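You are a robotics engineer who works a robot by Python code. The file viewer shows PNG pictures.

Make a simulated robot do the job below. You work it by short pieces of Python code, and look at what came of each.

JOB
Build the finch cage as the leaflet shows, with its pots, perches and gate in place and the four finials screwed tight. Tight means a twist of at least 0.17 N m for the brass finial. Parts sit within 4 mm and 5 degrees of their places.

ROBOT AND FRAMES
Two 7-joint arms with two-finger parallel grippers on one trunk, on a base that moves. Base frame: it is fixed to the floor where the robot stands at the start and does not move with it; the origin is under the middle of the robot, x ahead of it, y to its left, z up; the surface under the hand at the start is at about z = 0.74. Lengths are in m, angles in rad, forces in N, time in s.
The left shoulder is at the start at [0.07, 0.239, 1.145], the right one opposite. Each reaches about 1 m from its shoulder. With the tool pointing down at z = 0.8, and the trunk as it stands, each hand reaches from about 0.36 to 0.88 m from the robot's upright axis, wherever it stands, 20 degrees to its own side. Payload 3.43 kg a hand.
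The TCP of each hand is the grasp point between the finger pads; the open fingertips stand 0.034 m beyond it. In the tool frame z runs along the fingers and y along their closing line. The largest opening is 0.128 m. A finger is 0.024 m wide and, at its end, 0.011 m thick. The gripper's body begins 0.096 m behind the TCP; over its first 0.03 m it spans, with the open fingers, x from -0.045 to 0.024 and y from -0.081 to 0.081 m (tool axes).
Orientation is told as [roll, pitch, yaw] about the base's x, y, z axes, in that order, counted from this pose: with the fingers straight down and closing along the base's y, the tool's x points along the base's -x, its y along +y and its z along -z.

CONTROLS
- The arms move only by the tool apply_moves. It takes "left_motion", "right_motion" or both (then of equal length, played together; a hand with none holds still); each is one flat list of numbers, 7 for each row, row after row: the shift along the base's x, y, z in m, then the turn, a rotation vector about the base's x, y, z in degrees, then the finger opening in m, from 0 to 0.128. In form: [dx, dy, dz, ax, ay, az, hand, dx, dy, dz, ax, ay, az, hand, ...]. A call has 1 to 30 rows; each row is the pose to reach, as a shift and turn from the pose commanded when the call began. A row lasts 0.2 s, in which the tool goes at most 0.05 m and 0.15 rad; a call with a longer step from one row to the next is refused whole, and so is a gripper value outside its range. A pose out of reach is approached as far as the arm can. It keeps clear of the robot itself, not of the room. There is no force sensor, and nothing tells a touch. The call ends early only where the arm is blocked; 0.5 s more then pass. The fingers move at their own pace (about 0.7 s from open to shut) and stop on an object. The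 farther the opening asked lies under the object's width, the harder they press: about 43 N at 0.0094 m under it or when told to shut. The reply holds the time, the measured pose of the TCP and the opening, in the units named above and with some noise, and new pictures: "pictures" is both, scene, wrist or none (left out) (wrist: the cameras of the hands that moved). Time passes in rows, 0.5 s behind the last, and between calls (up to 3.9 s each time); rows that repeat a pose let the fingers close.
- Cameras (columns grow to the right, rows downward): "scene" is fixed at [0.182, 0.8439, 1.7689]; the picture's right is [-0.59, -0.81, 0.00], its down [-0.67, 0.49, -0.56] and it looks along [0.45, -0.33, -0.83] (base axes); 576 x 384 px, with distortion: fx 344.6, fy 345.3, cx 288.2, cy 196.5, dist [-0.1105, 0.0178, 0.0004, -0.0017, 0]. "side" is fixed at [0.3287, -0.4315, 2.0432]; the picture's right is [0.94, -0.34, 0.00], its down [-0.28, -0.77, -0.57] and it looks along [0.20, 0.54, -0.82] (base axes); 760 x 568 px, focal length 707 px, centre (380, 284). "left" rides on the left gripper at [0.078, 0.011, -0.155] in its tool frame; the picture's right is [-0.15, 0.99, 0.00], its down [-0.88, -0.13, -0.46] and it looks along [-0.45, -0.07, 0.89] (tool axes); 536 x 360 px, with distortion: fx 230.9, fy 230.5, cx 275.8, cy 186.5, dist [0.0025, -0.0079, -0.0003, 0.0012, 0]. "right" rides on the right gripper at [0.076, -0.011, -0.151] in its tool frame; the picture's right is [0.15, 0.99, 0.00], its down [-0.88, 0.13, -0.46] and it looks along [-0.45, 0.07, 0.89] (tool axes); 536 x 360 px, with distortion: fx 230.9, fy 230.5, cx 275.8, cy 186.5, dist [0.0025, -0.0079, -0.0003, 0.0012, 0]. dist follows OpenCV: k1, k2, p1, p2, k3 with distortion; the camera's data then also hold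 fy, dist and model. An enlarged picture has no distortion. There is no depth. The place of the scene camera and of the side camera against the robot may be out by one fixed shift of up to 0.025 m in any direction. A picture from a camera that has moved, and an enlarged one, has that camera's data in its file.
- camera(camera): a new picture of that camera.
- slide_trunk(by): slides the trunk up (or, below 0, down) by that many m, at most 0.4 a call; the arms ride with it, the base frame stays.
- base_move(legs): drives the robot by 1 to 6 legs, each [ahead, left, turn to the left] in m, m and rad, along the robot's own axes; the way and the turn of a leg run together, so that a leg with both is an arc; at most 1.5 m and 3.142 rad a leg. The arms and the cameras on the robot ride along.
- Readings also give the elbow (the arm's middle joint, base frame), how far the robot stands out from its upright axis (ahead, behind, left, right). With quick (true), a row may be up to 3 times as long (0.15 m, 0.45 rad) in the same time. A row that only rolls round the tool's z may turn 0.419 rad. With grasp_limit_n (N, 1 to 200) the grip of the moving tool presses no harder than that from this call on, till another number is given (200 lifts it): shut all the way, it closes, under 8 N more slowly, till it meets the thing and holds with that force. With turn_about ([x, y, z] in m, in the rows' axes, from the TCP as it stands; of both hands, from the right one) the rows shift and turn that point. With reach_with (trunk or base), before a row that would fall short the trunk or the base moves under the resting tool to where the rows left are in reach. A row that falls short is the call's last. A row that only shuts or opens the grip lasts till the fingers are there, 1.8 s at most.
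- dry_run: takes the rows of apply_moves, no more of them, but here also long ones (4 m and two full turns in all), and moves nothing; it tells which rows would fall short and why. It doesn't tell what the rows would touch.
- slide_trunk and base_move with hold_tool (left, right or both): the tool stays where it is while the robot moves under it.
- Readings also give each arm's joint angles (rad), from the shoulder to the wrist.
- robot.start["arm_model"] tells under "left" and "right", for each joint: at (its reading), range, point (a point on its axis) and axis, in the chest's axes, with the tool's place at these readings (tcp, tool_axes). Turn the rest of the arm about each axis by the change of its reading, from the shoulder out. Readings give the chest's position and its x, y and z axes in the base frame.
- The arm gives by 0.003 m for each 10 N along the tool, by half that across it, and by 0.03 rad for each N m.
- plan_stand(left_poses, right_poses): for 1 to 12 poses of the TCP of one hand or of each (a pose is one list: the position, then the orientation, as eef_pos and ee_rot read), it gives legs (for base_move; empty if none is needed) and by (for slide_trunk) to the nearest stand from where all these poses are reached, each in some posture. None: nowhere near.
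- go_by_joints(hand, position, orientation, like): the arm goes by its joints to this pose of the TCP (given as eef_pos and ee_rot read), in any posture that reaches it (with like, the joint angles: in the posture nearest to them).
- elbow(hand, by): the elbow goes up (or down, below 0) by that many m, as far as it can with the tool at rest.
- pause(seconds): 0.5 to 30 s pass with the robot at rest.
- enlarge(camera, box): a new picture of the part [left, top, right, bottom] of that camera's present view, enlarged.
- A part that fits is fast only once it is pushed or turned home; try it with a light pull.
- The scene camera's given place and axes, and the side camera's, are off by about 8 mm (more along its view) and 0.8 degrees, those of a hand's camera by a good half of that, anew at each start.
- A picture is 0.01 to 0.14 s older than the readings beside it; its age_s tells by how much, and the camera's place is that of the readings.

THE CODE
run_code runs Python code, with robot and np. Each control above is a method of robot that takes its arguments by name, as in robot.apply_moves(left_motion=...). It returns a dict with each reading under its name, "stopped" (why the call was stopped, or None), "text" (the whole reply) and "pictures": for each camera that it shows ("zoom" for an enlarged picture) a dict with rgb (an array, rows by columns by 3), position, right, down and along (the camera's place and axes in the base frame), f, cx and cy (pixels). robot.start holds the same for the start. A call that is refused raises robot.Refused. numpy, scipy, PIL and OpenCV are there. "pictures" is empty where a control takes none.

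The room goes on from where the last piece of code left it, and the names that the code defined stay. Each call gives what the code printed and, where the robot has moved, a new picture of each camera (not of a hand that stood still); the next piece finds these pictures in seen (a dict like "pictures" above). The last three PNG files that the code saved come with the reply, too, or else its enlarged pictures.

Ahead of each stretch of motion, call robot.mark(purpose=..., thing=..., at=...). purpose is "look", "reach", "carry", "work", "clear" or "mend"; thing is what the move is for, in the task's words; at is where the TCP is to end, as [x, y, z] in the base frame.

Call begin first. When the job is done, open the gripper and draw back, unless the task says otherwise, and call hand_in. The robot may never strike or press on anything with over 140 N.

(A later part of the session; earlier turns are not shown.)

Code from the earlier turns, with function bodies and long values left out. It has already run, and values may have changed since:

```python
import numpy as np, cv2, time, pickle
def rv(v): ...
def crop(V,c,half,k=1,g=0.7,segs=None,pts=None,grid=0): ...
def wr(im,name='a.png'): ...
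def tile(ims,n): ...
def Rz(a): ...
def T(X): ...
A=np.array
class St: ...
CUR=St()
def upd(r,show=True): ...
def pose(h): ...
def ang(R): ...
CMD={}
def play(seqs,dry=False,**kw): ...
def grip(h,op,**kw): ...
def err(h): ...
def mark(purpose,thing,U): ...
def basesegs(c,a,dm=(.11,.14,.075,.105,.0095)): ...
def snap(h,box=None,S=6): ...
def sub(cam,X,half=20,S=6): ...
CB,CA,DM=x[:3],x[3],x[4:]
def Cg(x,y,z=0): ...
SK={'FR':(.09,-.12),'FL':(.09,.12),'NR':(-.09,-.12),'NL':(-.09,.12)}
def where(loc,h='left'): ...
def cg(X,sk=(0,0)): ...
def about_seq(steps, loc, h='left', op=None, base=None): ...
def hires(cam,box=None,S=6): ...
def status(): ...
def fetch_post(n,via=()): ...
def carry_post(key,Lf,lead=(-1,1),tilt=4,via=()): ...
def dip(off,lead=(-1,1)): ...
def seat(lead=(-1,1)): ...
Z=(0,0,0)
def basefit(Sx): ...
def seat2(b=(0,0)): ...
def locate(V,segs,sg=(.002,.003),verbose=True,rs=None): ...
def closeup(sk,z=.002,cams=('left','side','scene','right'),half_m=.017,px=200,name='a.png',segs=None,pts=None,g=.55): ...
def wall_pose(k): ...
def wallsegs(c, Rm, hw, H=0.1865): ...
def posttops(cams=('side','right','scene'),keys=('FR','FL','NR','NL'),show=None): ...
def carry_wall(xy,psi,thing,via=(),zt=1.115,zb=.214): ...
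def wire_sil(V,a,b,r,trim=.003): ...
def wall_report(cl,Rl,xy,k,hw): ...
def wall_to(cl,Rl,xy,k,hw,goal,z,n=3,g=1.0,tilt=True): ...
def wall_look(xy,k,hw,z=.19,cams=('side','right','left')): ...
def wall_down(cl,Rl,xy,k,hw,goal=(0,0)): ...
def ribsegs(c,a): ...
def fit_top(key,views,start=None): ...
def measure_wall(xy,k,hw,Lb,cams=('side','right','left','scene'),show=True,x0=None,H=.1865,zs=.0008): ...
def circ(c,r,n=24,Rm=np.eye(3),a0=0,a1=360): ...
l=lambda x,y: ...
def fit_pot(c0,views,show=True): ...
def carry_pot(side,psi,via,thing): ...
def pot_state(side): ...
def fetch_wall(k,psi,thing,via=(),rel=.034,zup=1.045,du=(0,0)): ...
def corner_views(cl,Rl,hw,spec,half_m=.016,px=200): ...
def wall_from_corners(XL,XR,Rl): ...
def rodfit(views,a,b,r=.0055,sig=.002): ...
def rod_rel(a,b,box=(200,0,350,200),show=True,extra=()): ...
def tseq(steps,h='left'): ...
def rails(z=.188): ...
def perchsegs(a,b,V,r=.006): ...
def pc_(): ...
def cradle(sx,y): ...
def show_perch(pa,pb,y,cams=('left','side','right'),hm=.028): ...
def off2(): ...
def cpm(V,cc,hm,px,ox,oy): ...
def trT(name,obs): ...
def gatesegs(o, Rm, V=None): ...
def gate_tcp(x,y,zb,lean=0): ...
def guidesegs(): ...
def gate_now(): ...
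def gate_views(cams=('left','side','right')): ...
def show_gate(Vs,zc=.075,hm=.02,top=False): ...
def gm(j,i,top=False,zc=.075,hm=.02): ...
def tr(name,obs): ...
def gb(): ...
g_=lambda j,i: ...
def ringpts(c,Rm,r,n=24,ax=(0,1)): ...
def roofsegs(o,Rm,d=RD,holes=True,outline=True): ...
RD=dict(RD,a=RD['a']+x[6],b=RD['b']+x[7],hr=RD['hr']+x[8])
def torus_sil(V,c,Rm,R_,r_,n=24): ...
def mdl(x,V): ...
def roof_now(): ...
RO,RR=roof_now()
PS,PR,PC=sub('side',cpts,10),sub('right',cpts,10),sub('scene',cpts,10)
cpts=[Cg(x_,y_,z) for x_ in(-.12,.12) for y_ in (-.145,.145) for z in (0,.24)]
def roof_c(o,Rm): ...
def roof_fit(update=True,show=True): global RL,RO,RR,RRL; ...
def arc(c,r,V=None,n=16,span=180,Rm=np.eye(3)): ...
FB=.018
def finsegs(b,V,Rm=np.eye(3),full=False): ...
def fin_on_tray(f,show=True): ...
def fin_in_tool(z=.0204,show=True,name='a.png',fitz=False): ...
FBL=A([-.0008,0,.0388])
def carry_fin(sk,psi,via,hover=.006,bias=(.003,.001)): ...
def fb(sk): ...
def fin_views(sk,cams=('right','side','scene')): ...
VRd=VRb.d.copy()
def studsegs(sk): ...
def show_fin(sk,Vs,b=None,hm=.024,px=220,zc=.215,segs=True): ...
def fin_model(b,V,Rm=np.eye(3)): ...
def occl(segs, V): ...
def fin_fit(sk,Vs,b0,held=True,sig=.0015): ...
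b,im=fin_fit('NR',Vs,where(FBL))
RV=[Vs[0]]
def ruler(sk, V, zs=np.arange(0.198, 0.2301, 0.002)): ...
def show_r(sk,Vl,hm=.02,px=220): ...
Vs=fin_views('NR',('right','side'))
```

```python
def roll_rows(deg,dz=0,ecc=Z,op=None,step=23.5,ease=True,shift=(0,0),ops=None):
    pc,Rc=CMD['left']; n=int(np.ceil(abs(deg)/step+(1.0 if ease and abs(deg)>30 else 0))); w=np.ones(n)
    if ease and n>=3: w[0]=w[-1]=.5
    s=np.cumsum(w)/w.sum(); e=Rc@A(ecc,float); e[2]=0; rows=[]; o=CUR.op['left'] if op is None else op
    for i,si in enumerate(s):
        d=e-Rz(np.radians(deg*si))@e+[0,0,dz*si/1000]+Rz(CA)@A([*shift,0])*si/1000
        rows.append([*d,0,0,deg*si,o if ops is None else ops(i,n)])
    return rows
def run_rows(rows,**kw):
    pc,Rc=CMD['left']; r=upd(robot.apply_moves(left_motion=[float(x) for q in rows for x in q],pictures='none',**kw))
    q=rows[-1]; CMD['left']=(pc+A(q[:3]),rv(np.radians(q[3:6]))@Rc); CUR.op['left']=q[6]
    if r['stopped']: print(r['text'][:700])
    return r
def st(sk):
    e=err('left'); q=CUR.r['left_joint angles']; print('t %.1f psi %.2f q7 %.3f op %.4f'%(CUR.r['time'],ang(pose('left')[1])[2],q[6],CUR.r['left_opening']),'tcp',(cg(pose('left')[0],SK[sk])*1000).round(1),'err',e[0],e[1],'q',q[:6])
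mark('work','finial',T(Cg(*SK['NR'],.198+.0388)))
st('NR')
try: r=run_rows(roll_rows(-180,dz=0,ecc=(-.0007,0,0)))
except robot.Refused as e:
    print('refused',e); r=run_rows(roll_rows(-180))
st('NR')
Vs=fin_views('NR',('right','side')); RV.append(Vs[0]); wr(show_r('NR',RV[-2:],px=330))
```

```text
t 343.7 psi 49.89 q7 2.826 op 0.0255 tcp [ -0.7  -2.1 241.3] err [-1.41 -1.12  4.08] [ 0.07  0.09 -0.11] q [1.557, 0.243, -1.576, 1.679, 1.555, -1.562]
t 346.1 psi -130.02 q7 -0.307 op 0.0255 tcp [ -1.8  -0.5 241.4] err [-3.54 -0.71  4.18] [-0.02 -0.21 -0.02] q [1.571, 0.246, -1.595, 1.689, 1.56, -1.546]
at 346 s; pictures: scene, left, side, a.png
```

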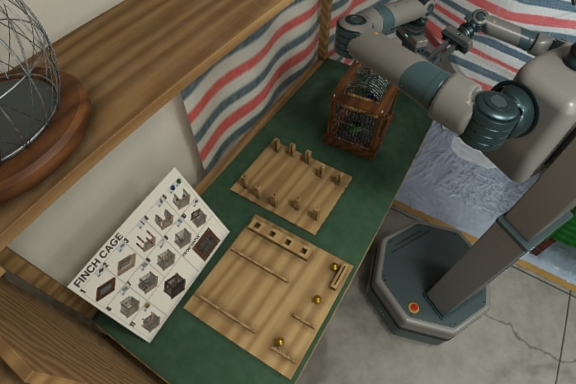

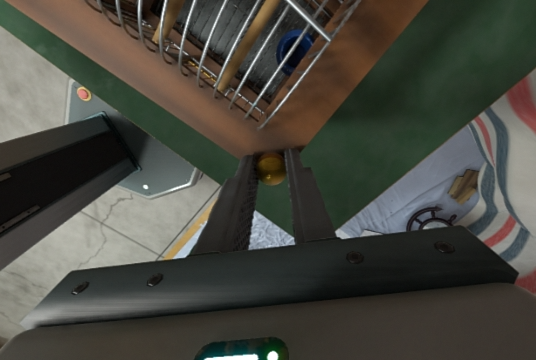

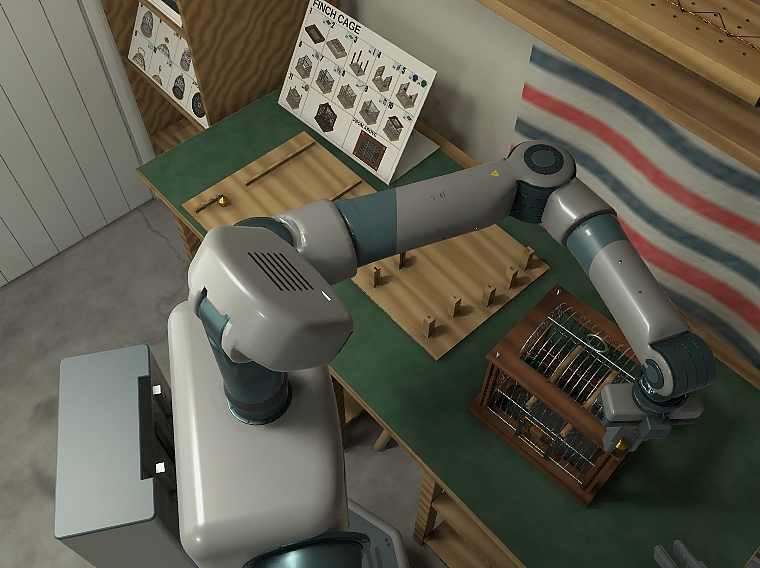

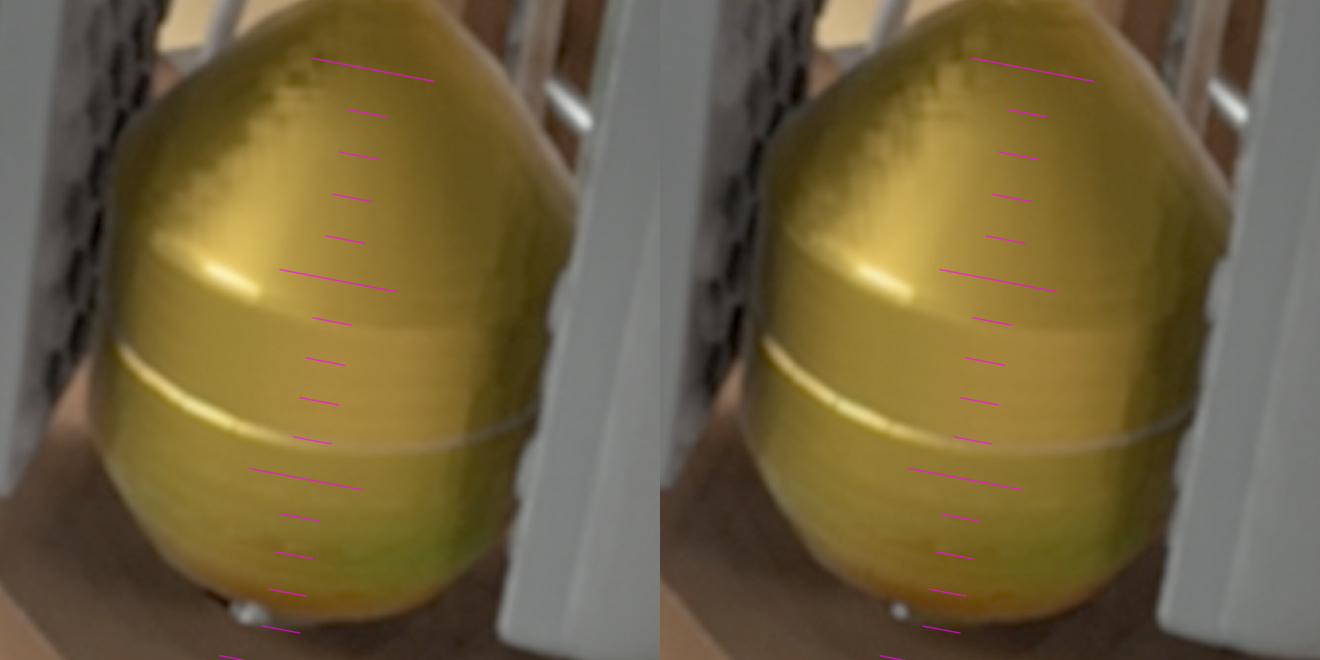

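```python
r=run_rows(roll_rows(-147,dz=-.3,ecc=(-.0007,0,0),shift=(.4,0))); st('NR')
Vs=fin_views('NR',('right','side')); RV.append(Vs[0]); wr(show_r('NR',RV[-2:],px=330))
loc,im=fin_in_tool(name='b.png')
```

```text
t 348.2 psi 83.07 q7 -2.883 op 0.0255 tcp [ -1.1  -1.8 239.6] err [-2.6  -0.71  2.68] [0.12 0.04 0.07] q [1.566, 0.241, -1.595, 1.674, 1.562, -1.545]
cone base in tool [-0.11  0.07 20.4 ]
at 348 s; pictures: scene, left, side, a.png, b.png
```

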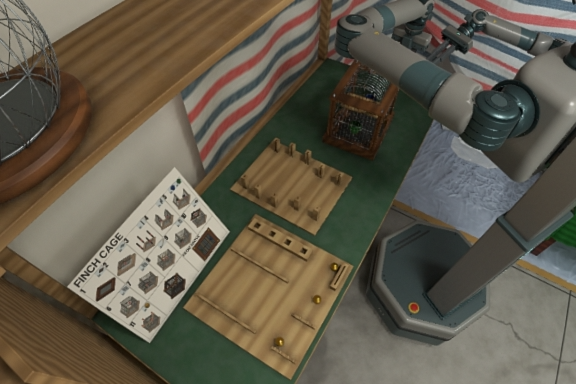

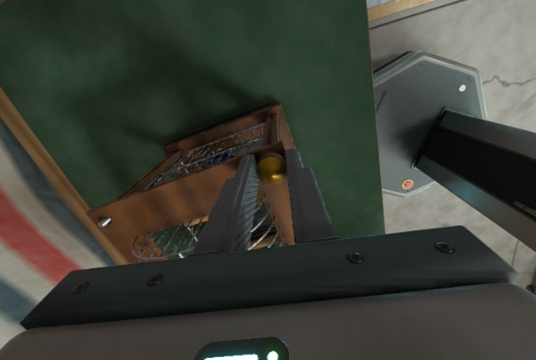

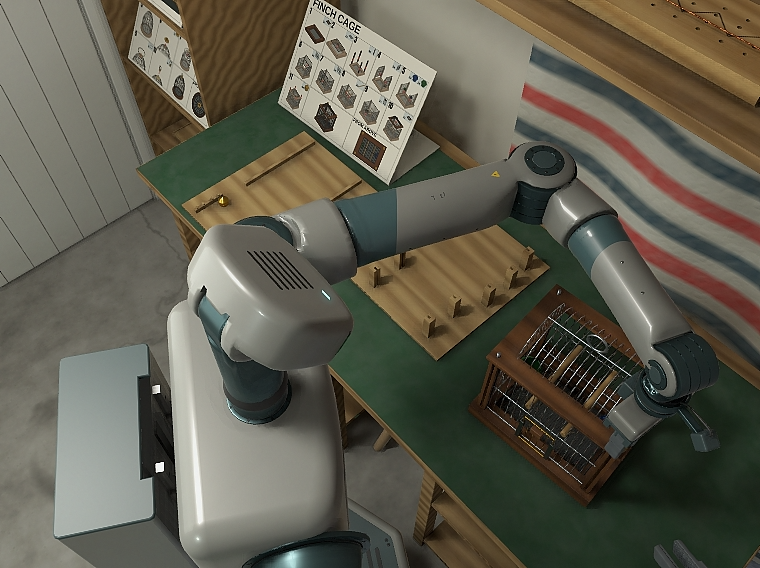

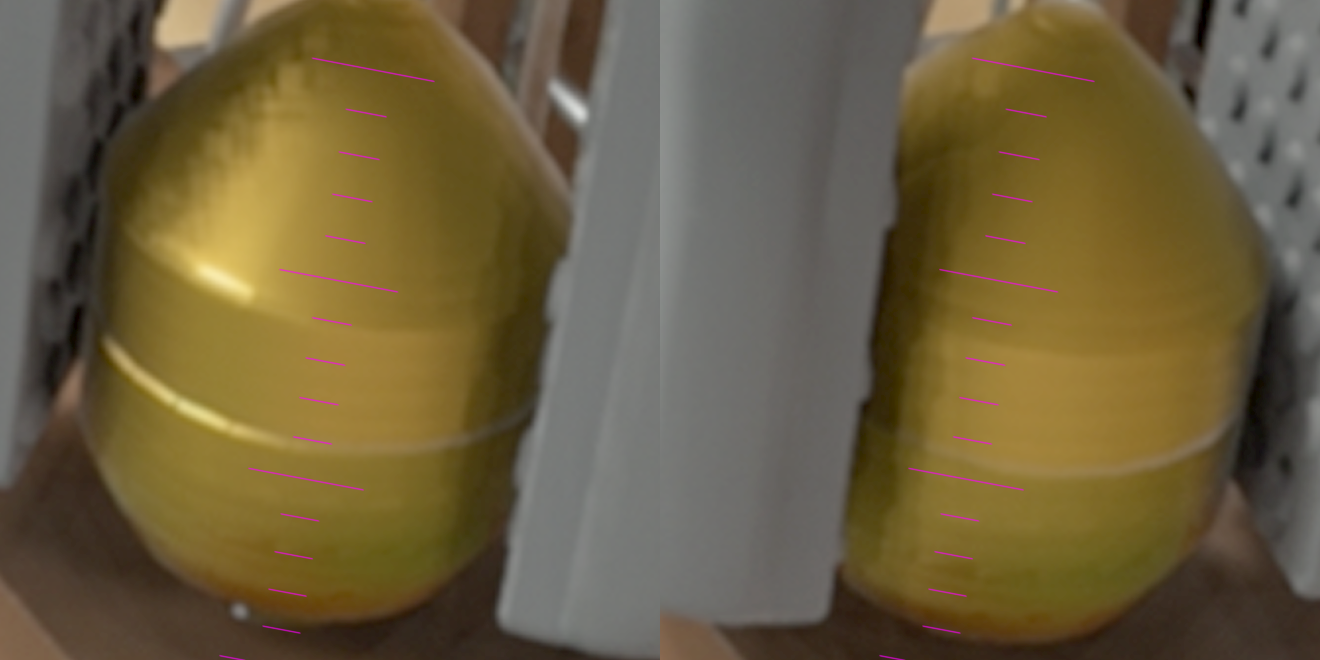

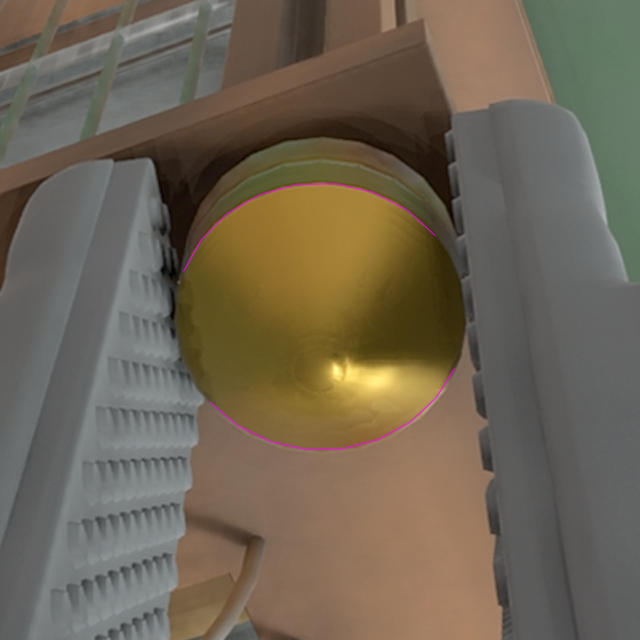

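```python
def rewind(deg,shift=(0,0),dz=0,op=.034):
    rows=[[0,0,0,0,0,0,op]]+roll_rows(deg,dz=dz,op=op,shift=shift); return run_rows(rows)
r=rewind(327,shift=(1.0,1.0)); st('NR')
Vs=fin_views('NR',('right','side')); RV.append(Vs[0]); wr(show_r('NR',RV[-2:],px=330))
loc,im=fin_in_tool(z=pose('left')[0][2]-Cg(0,0,.1997+FB)[2],name='b.png')
```

```text
t 352.4 psi 50.06 q7 2.829 op 0.0343 tcp [ -1.2  -1.1 237.6] err [-3.66 -1.08  0.68] [0.36 0.07 0.07] q [1.562, 0.244, -1.583, 1.681, 1.56, -1.562]
cone base in tool [ 0.   -0.29 19.94]
at 352 s; pictures: scene, left, side, a.png, b.png
```

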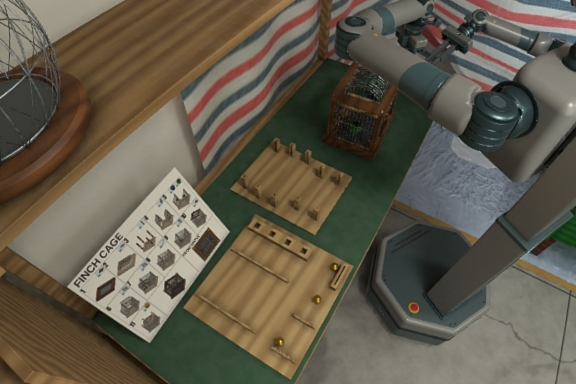

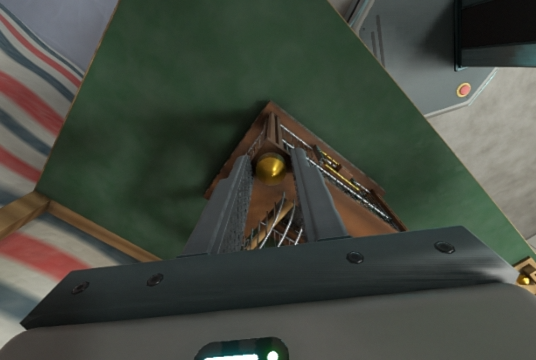

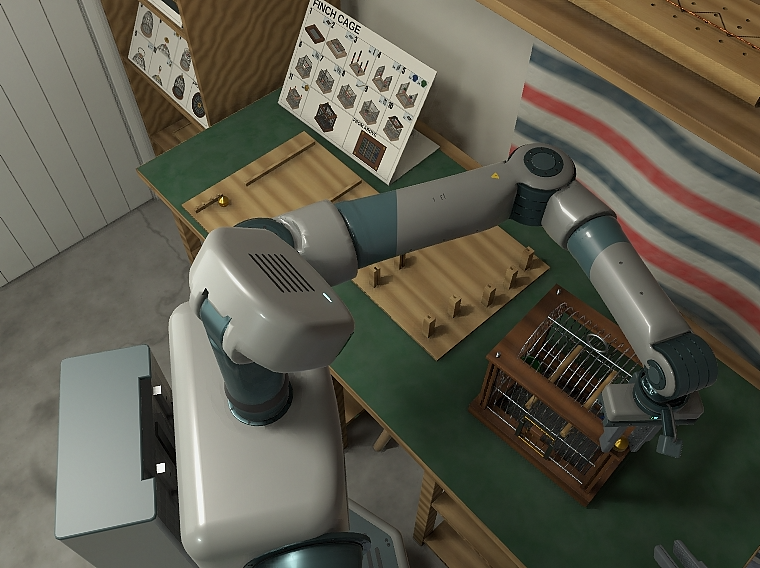

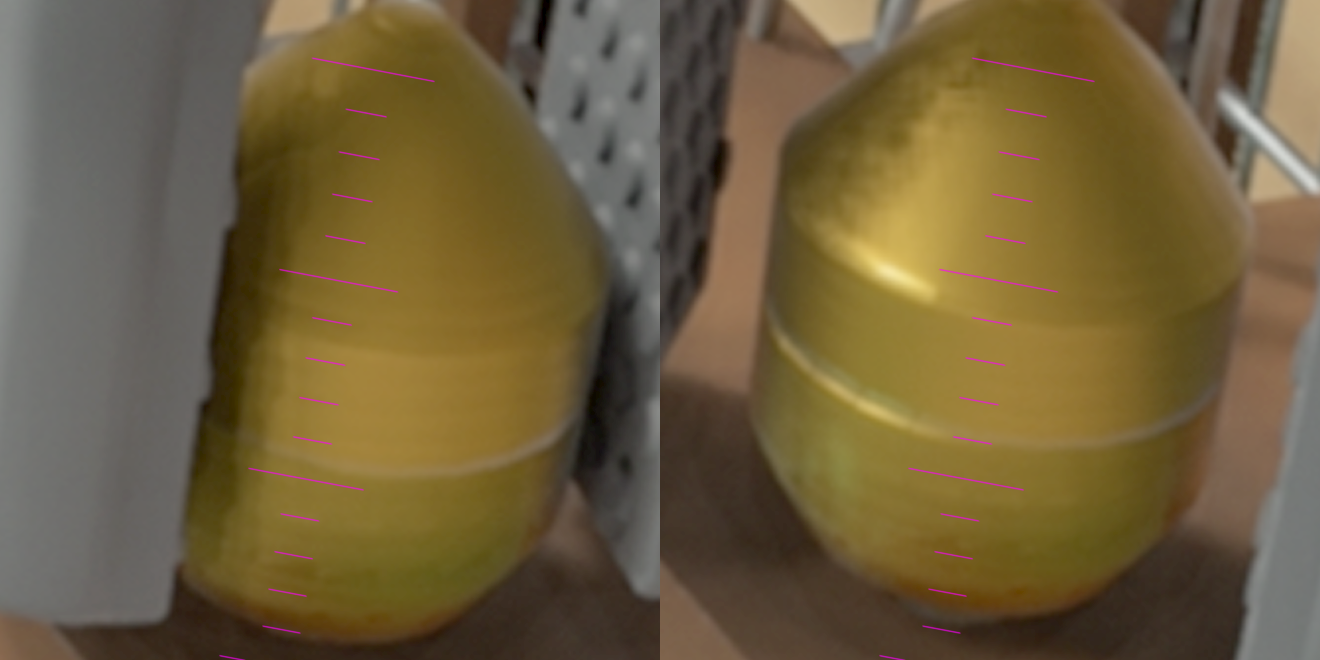

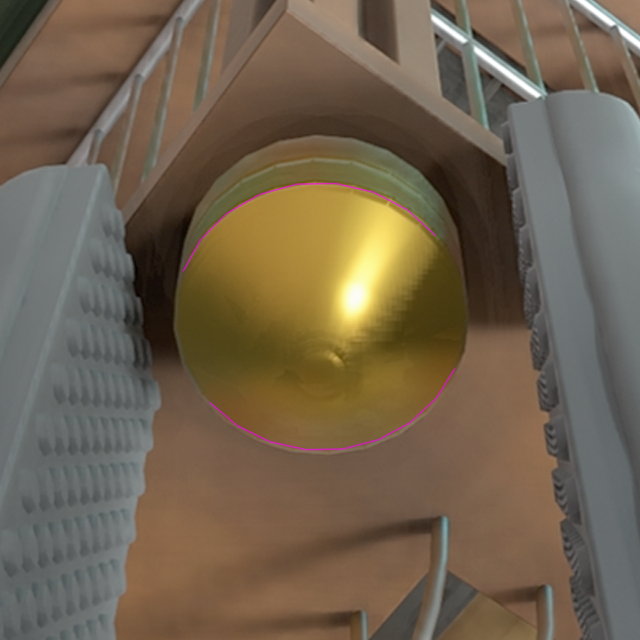

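```python
VRb=sub('right',cpts,8); print(locate(VRb,basesegs(CB,CA,DM))[0].round(4),VRd.round(4))
Sx=sub('side',cpts,8); Sx.d=PS.d.copy(); print(basefit(Sx))
VL=snap('left',[150,40,420,250]); 
Vs=fin_views('NR',('right','side','scene'))
ims=[]
for V in Vs+[VL]:
    cc=Cg(*SK['NR'],.208); k=np.linalg.norm(cc-V.pose()[0])/V.f; half=.03/k
    ims.append(crop(V,V.proj(cc)[0],half,330/half,g=.6,segs=finsegs(Cg(*SK['NR'],.2005),V,full=True)+roofsegs(RO,RR,RD,holes=False)))
wr(tile(ims,2))
```

```text
efit n,med|e|,inl: [('right', 368, 0.46, 0.72)]
[ 0.0011  0.0004  0.0012 -0.0004 -0.0013 -0.0007] [ 0.0007  0.0004  0.0015 -0.0025 -0.0004 -0.0014]
  efit n,med|e|,inl: [('side', 422, 0.27, 0.75)]
base moved [ 0.02 -0.    0.  ] 0.01
[0.     0.     0.0001]
at 352 s; pictures: a.png
```

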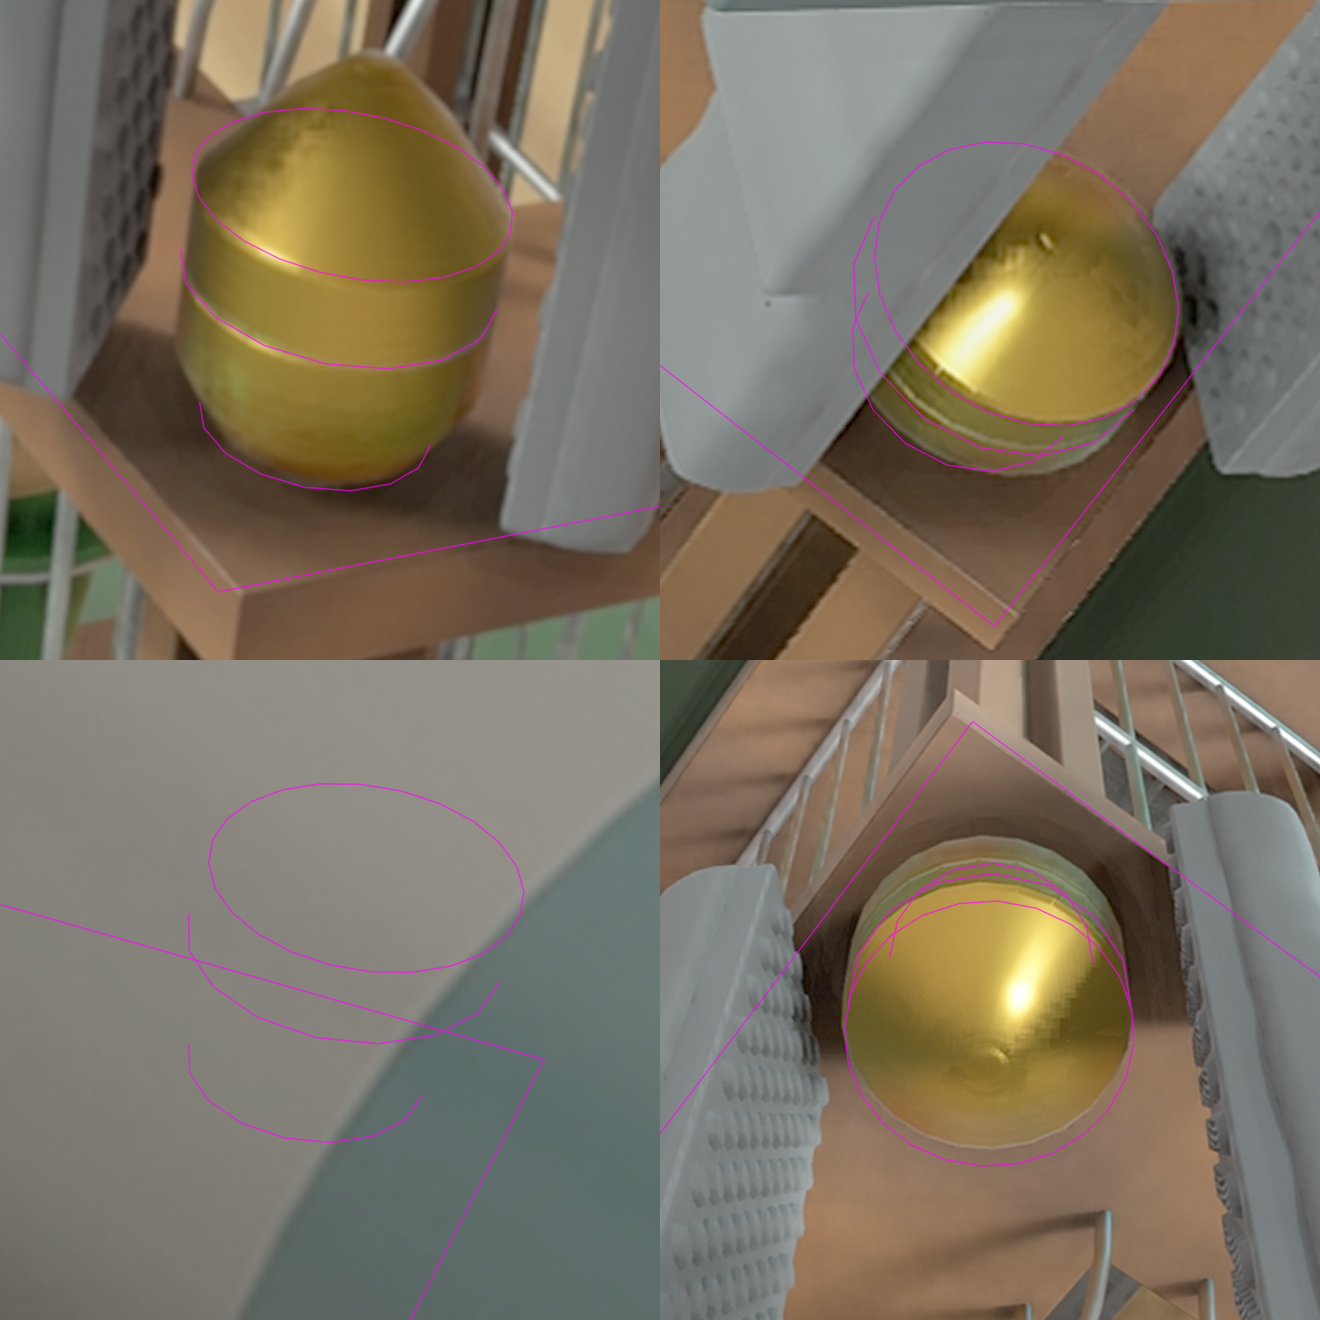

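```python
r=grip('left',0.0,grasp_limit_n=22); st('NR')
rows=roll_rows(-327,dz=-.8)
for i,q in enumerate(rows): q[2]+=-.0015*min(1,(i+1)/2)
r=run_rows(rows[:9]); st('NR'); Vs=fin_views('NR',('right',)); RV.append(Vs[0])
r=run_rows(roll_rows(-327-rows[8][5],dz=-.4)); st('NR'); Vs=fin_views('NR',('right',)); RV.append(Vs[0]); wr(show_r('NR',RV[-3:],px=220))
loc,im=fin_in_tool(name='b.png')
```

```text
t 353.2 psi 50.18 q7 2.831 op 0.0244 tcp [ -0.7  -1.2 237.7] err [-3.16 -1.18  0.78] [0.24 0.02 0.18] q [1.562, 0.246, -1.583, 1.681, 1.559, -1.56]
t 355.6 psi -148.75 q7 -0.641 op 0.0244 tcp [ -0.9  -0.7 236.5] err [-3.42 -0.75  1.57] [ 0.05  0.03 -0.22] q [1.564, 0.248, -1.587, 1.682, 1.559, -1.552]
t 357.6 psi 82.78 q7 -2.880 op 0.0244 tcp [ -0.2   0.6 237.1] err [-2.76  0.6   2.57] [ 0.18  0.04 -0.22] q [1.573, 0.248, -1.595, 1.684, 1.567, -1.546]
cone base in tool [ 0.23  0.   20.4 ]
at 358 s; pictures: scene, left, side, a.png, b.png
```

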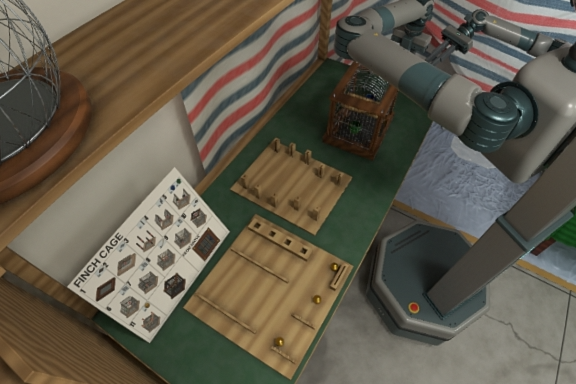

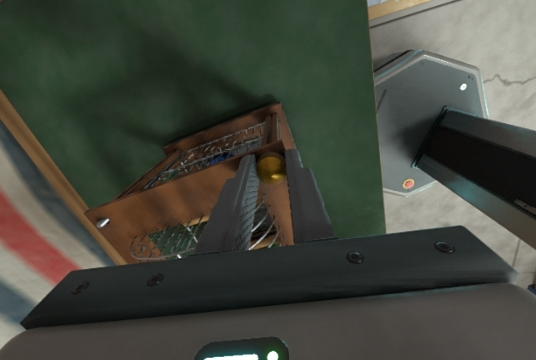

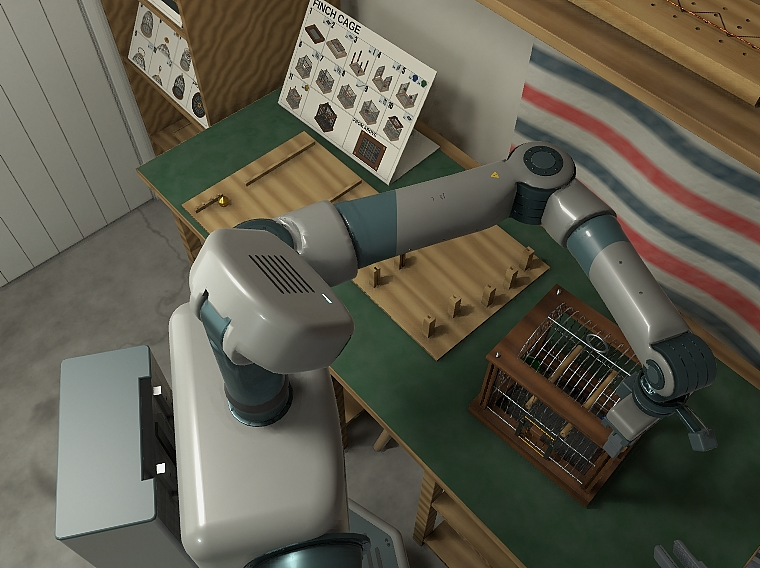

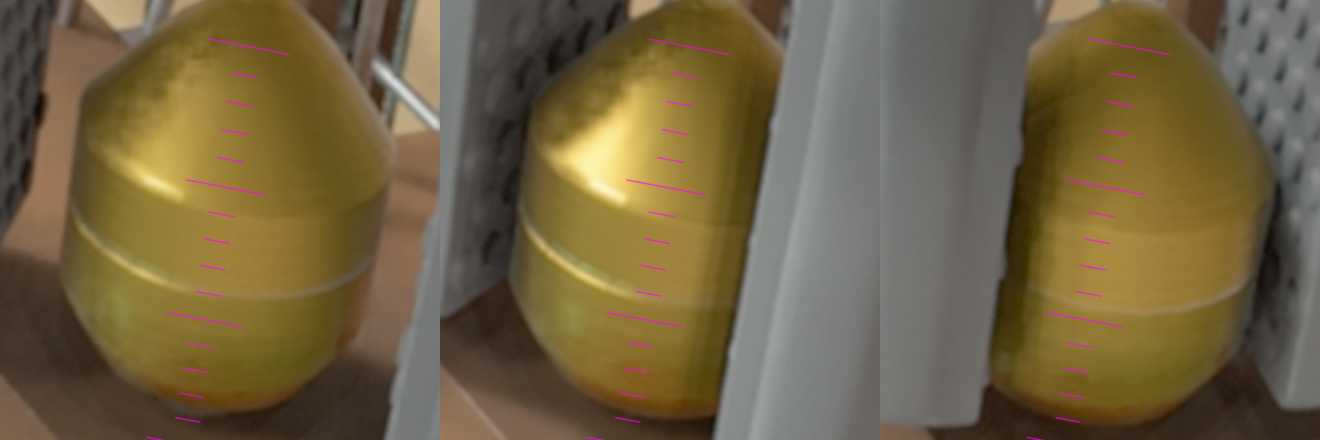

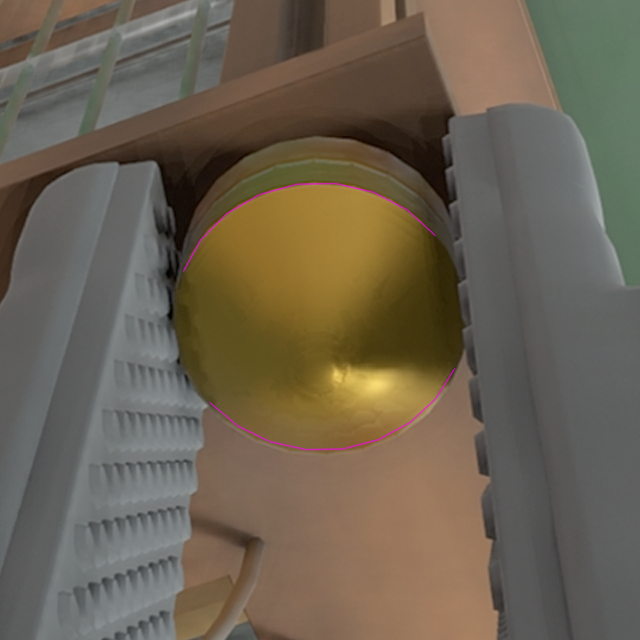

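```python
r=rewind(327,dz=1.5); st('NR')
Vs=fin_views('NR',('right','side')); RV.append(Vs[0]); wr(show_r('NR',[RV[-4],RV[-1]],px=330))
loc,im=fin_in_tool(z=pose('left')[0][2]-Cg(0,0,.1995+FB)[2],name='b.png')
```

```text
t 361.6 psi 50.24 q7 2.831 op 0.0335 tcp [  0.3   0.4 236.9] err [-2.25  0.5   0.87] [ 0.17 -0.07  0.24] q [1.562, 0.248, -1.574, 1.684, 1.557, -1.567]
cone base in tool [ 0.25  0.04 19.44]
at 362 s; pictures: scene, left, side, a.png, b.png
```

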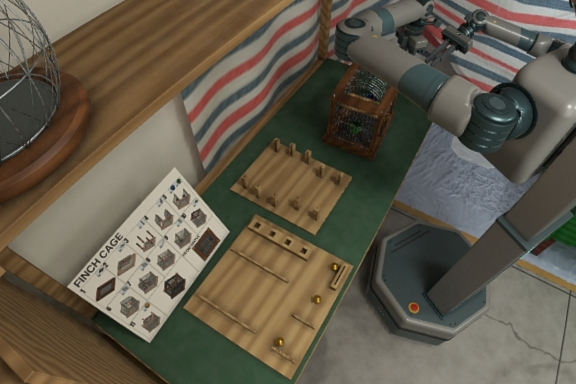

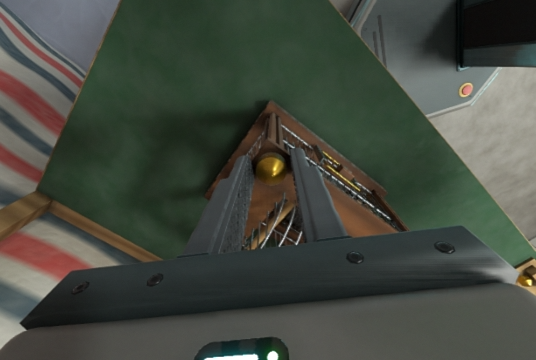

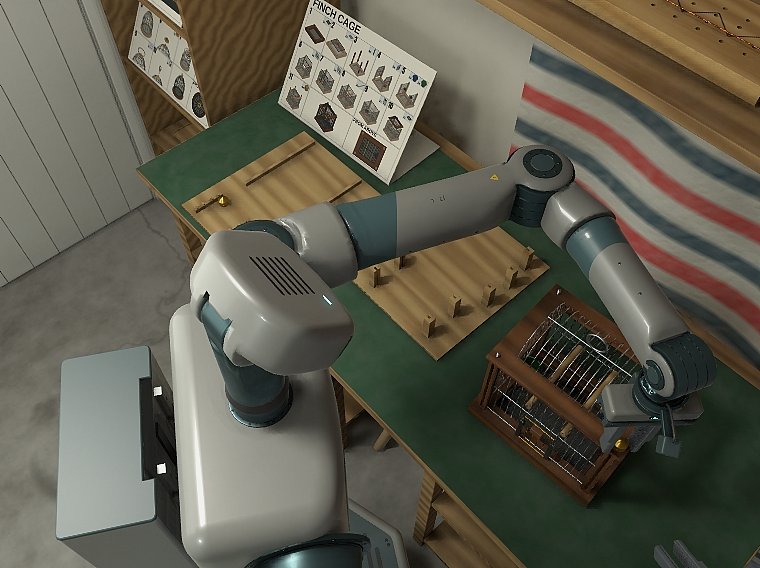

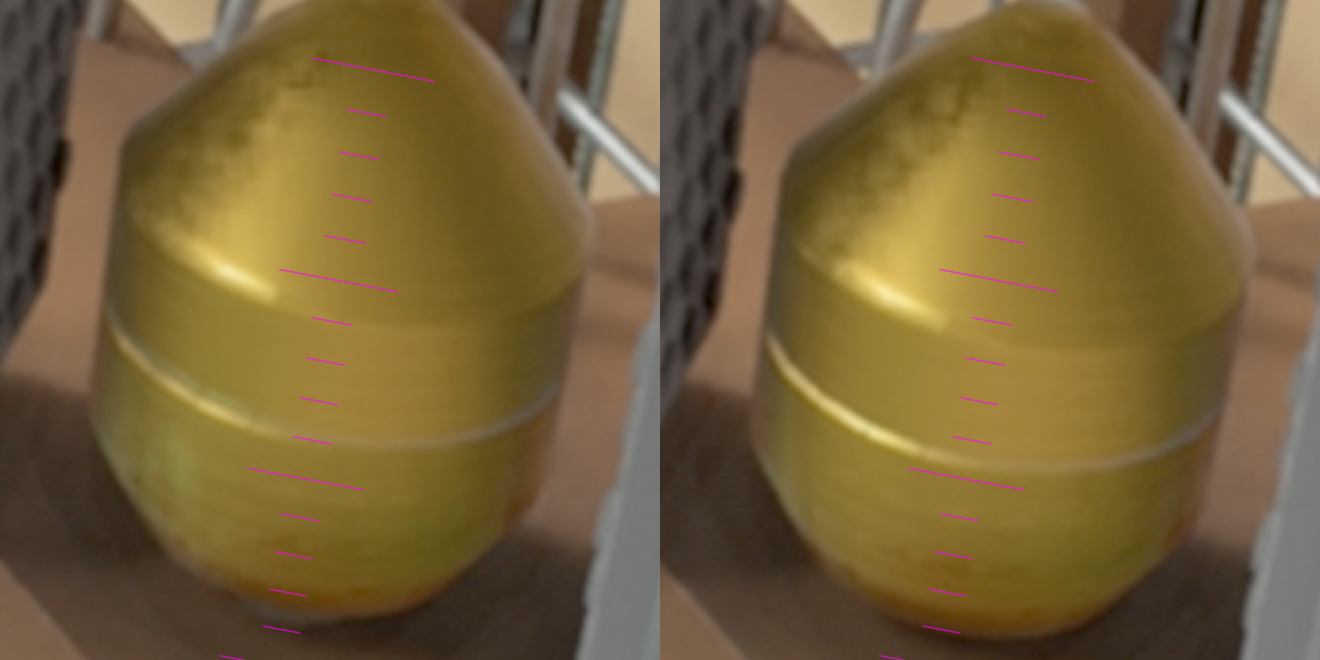

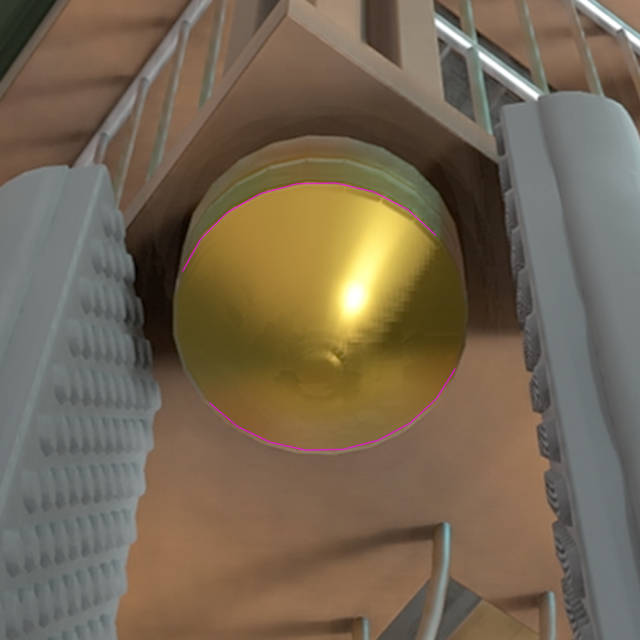

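```python
r=grip('left',0.0,grasp_limit_n=22); st('NR')
r=run_rows(roll_rows(-327,dz=-1.6)); st('NR'); Vs=fin_views('NR',('right',)); RV.append(Vs[0]); wr(show_r('NR',[RV[-3],RV[-1]],px=330))
```

```text
t 362.3 psi 50.35 q7 2.833 op 0.0244 tcp [ -0.1   0.3 236.8] err [-2.65  0.34  0.77] [ 0.29 -0.1   0.35] q [1.562, 0.246, -1.574, 1.684, 1.557, -1.567]
t 365.9 psi 83.07 q7 -2.875 op 0.0245 tcp [ -0.9  -0.9 235.4] err [-3.36 -0.88  0.97] [ 0.28 -0.03  0.07] q [1.559, 0.244, -1.578, 1.682, 1.555, -1.566]
at 366 s; pictures: scene, left, side, a.png
```

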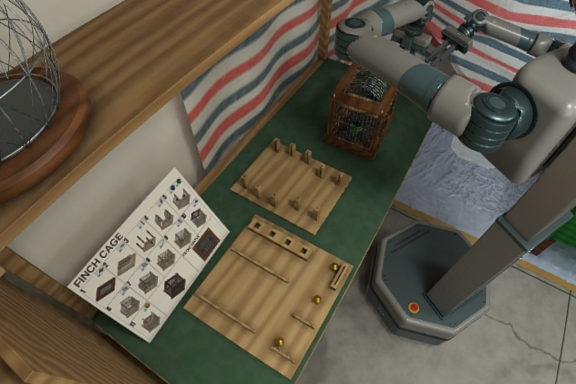

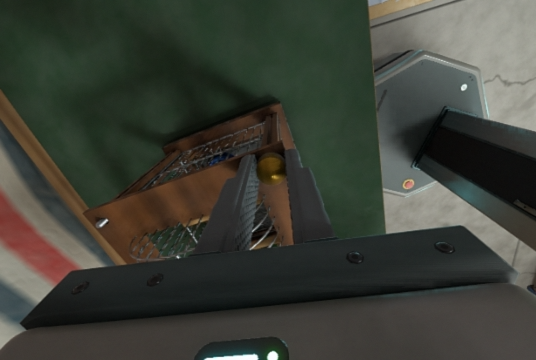

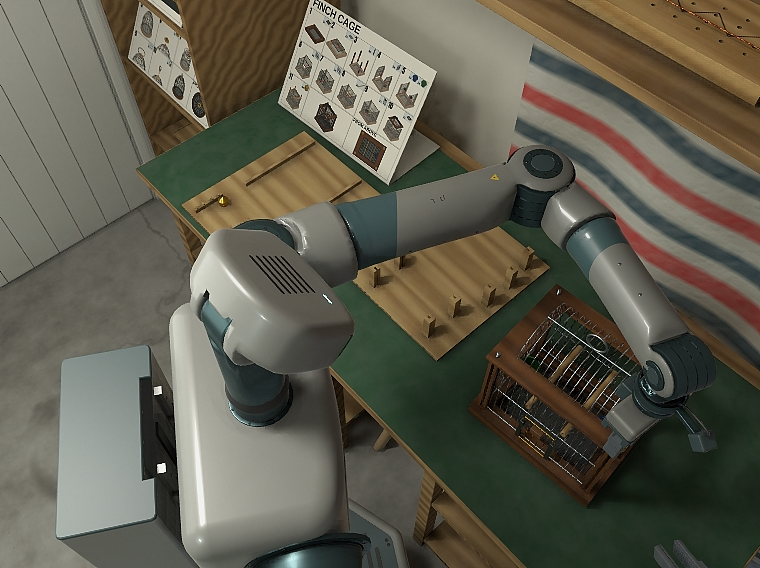

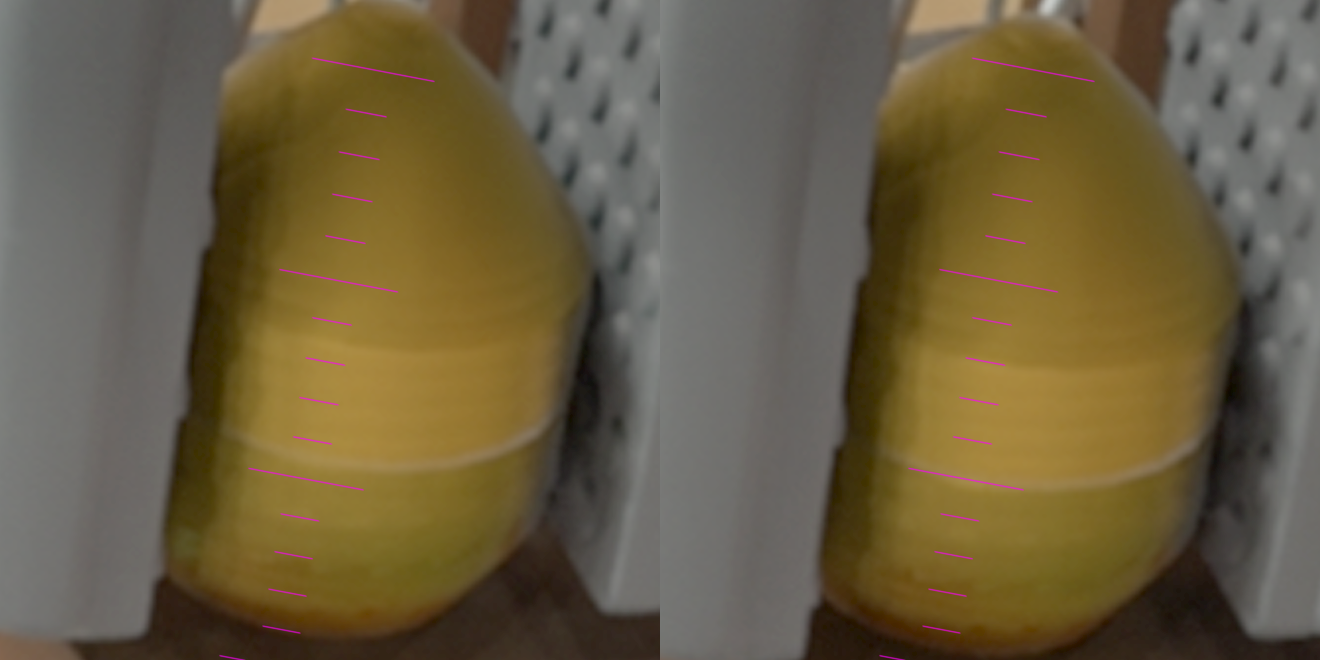

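```python
r=rewind(327,dz=.8); st('NR')
Vs=fin_views('NR',('right',)); RV.append(Vs[0]); iA=len(RV)-1
r=grip('left',0.0,grasp_limit_n=22); st('NR')
def hand_im():
    V=snap('left',[225,125,320,215]); p,R=pose('left'); return crop(V,V.proj(p+R@A([0,0,.018]))[0],(200,200),1.6)
H0=hand_im()
r=run_rows(roll_rows(-90,dz=-.5)); st('NR'); Vs=fin_views('NR',('right',)); RV.append(Vs[0]); wr(show_r('NR',RV[-2:],px=330))
H1=hand_im(); wr(np.hstack([H0,H1]),'b.png')
```

```text
t 369.9 psi 50.01 q7 2.833 op 0.0340 tcp [ -0.9  -0.5 235.7] err [-3.43 -0.53  0.47] [ 0.09 -0.07  0.01] q [1.557, 0.248, -1.562, 1.686, 1.553, -1.578]
t 370.8 psi 50.12 q7 2.833 op 0.0251 tcp [ -0.6  -0.5 235.7] err [-3.08 -0.45  0.47] [ 0.17 -0.07  0.12] q [1.557, 0.246, -1.562, 1.686, 1.553, -1.578]
t 372.4 psi -39.89 q7 1.264 op 0.0251 tcp [ -0.8  -0.6 235.5] err [-3.25 -0.6   0.77] [ 0.05 -0.12  0.11] q [1.564, 0.248, -1.573, 1.688, 1.557, -1.567]
at 372 s; pictures: scene, left, side, a.png, b.png
```

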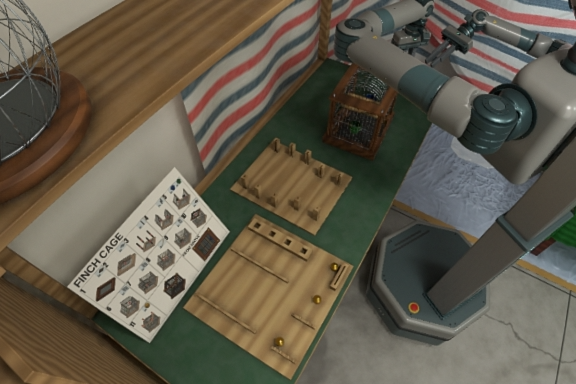

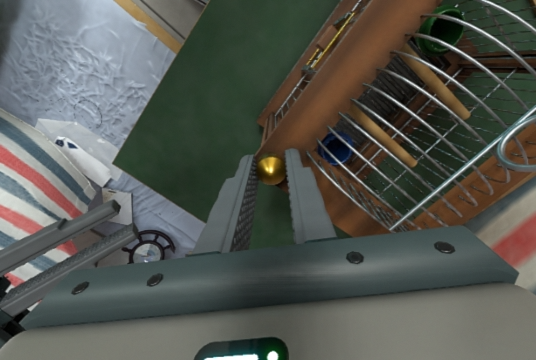

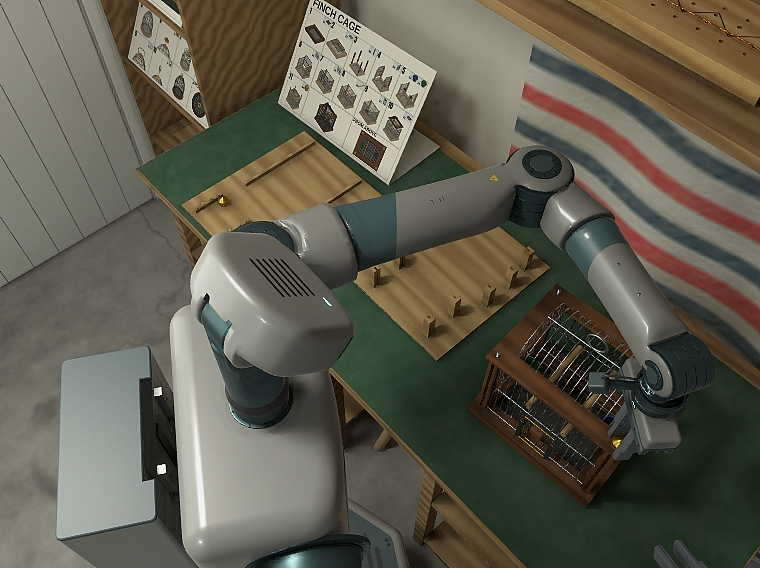

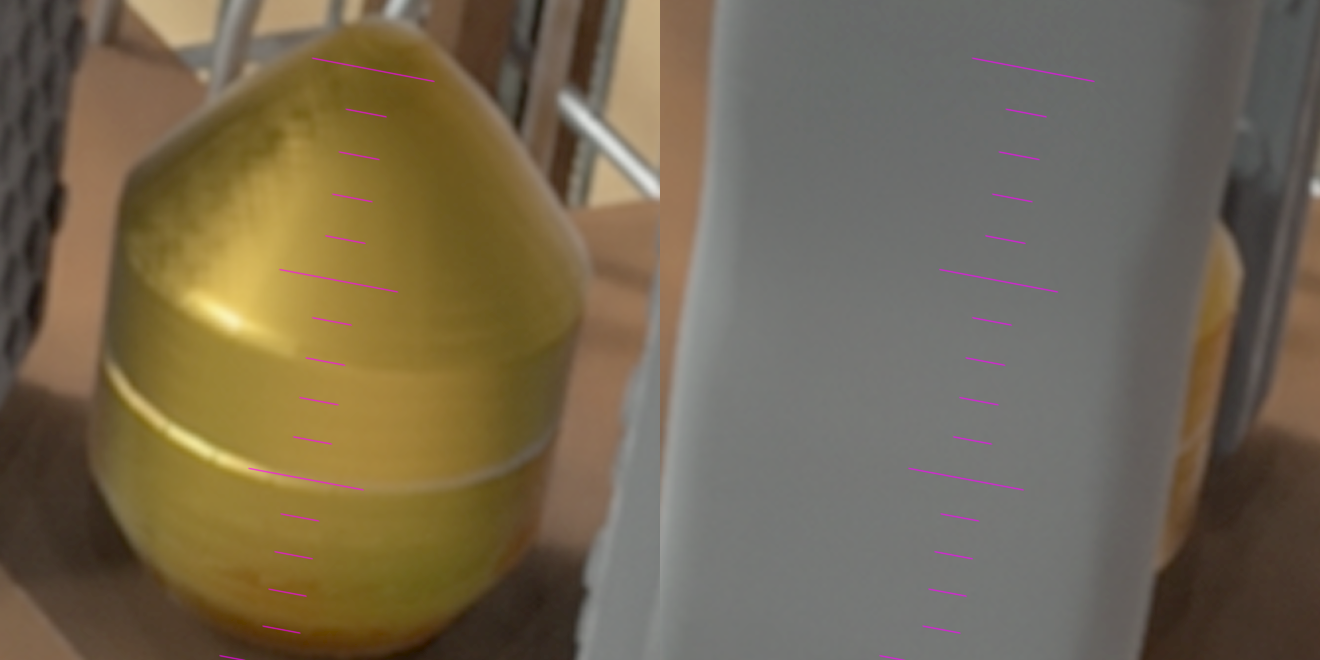

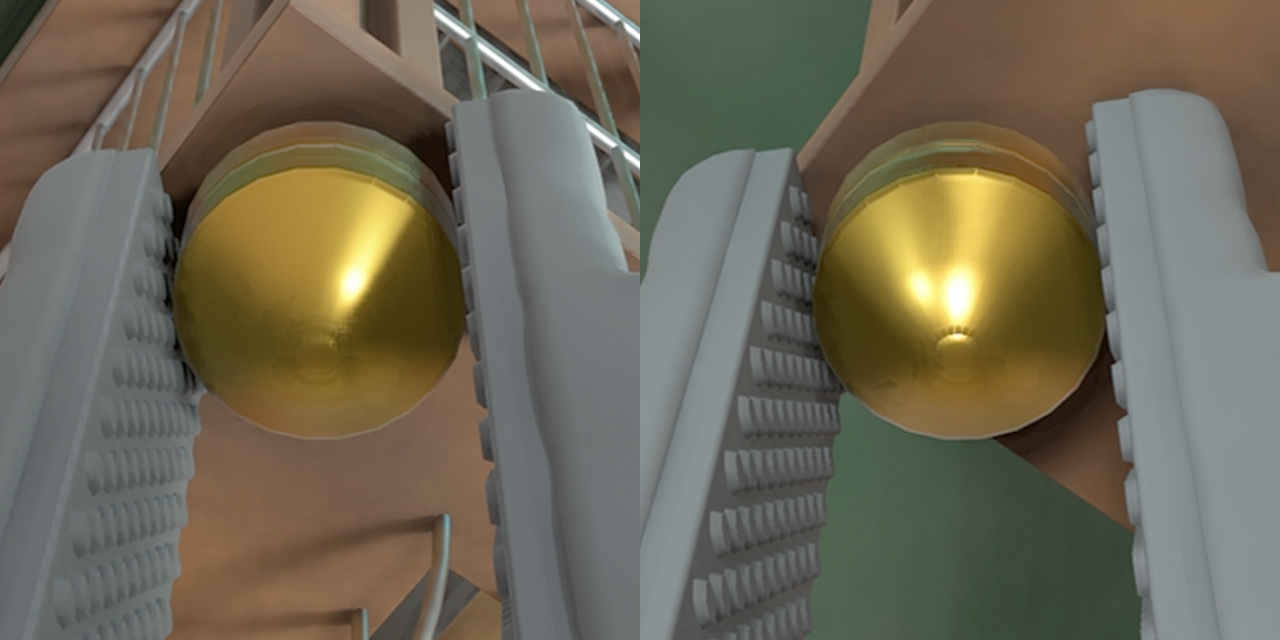

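```python
Hs=[H1]
for i in range(3):
    r=run_rows(roll_rows(-37,dz=-.15,ease=False)); st('NR'); Hs.append(hand_im())
    if err('left')[1][2]>.45: break
wr(tile(Hs,2),'b.png')
Vs=fin_views('NR',('right',)); RV.append(Vs[0]); wr(show_r('NR',[RV[iA],RV[-1]],px=330))
```

```text
t 373.4 psi -77.07 q7 0.618 op 0.0251 tcp [ -1.1  -1.1 235.4] err [-3.57 -1.12  0.82] [ 0.16 -0.2  -0.07] q [1.569, 0.246, -1.581, 1.686, 1.56, -1.56]
t 374.4 psi -113.97 q7 -0.026 op 0.0251 tcp [ -1.3  -0.6 235.3] err [-3.79 -0.6   0.87] [-0.07 -0.16  0.03] q [1.573, 0.248, -1.587, 1.691, 1.564, -1.555]
t 375.4 psi -150.99 q7 -0.675 op 0.0251 tcp [ -0.2   0.  236. ] err [-2.76  0.06  1.72] [0.   0.   0.01] q [1.573, 0.25, -1.587, 1.689, 1.566, -1.552]
at 375 s; pictures: scene, left, side, b.png, a.png
```

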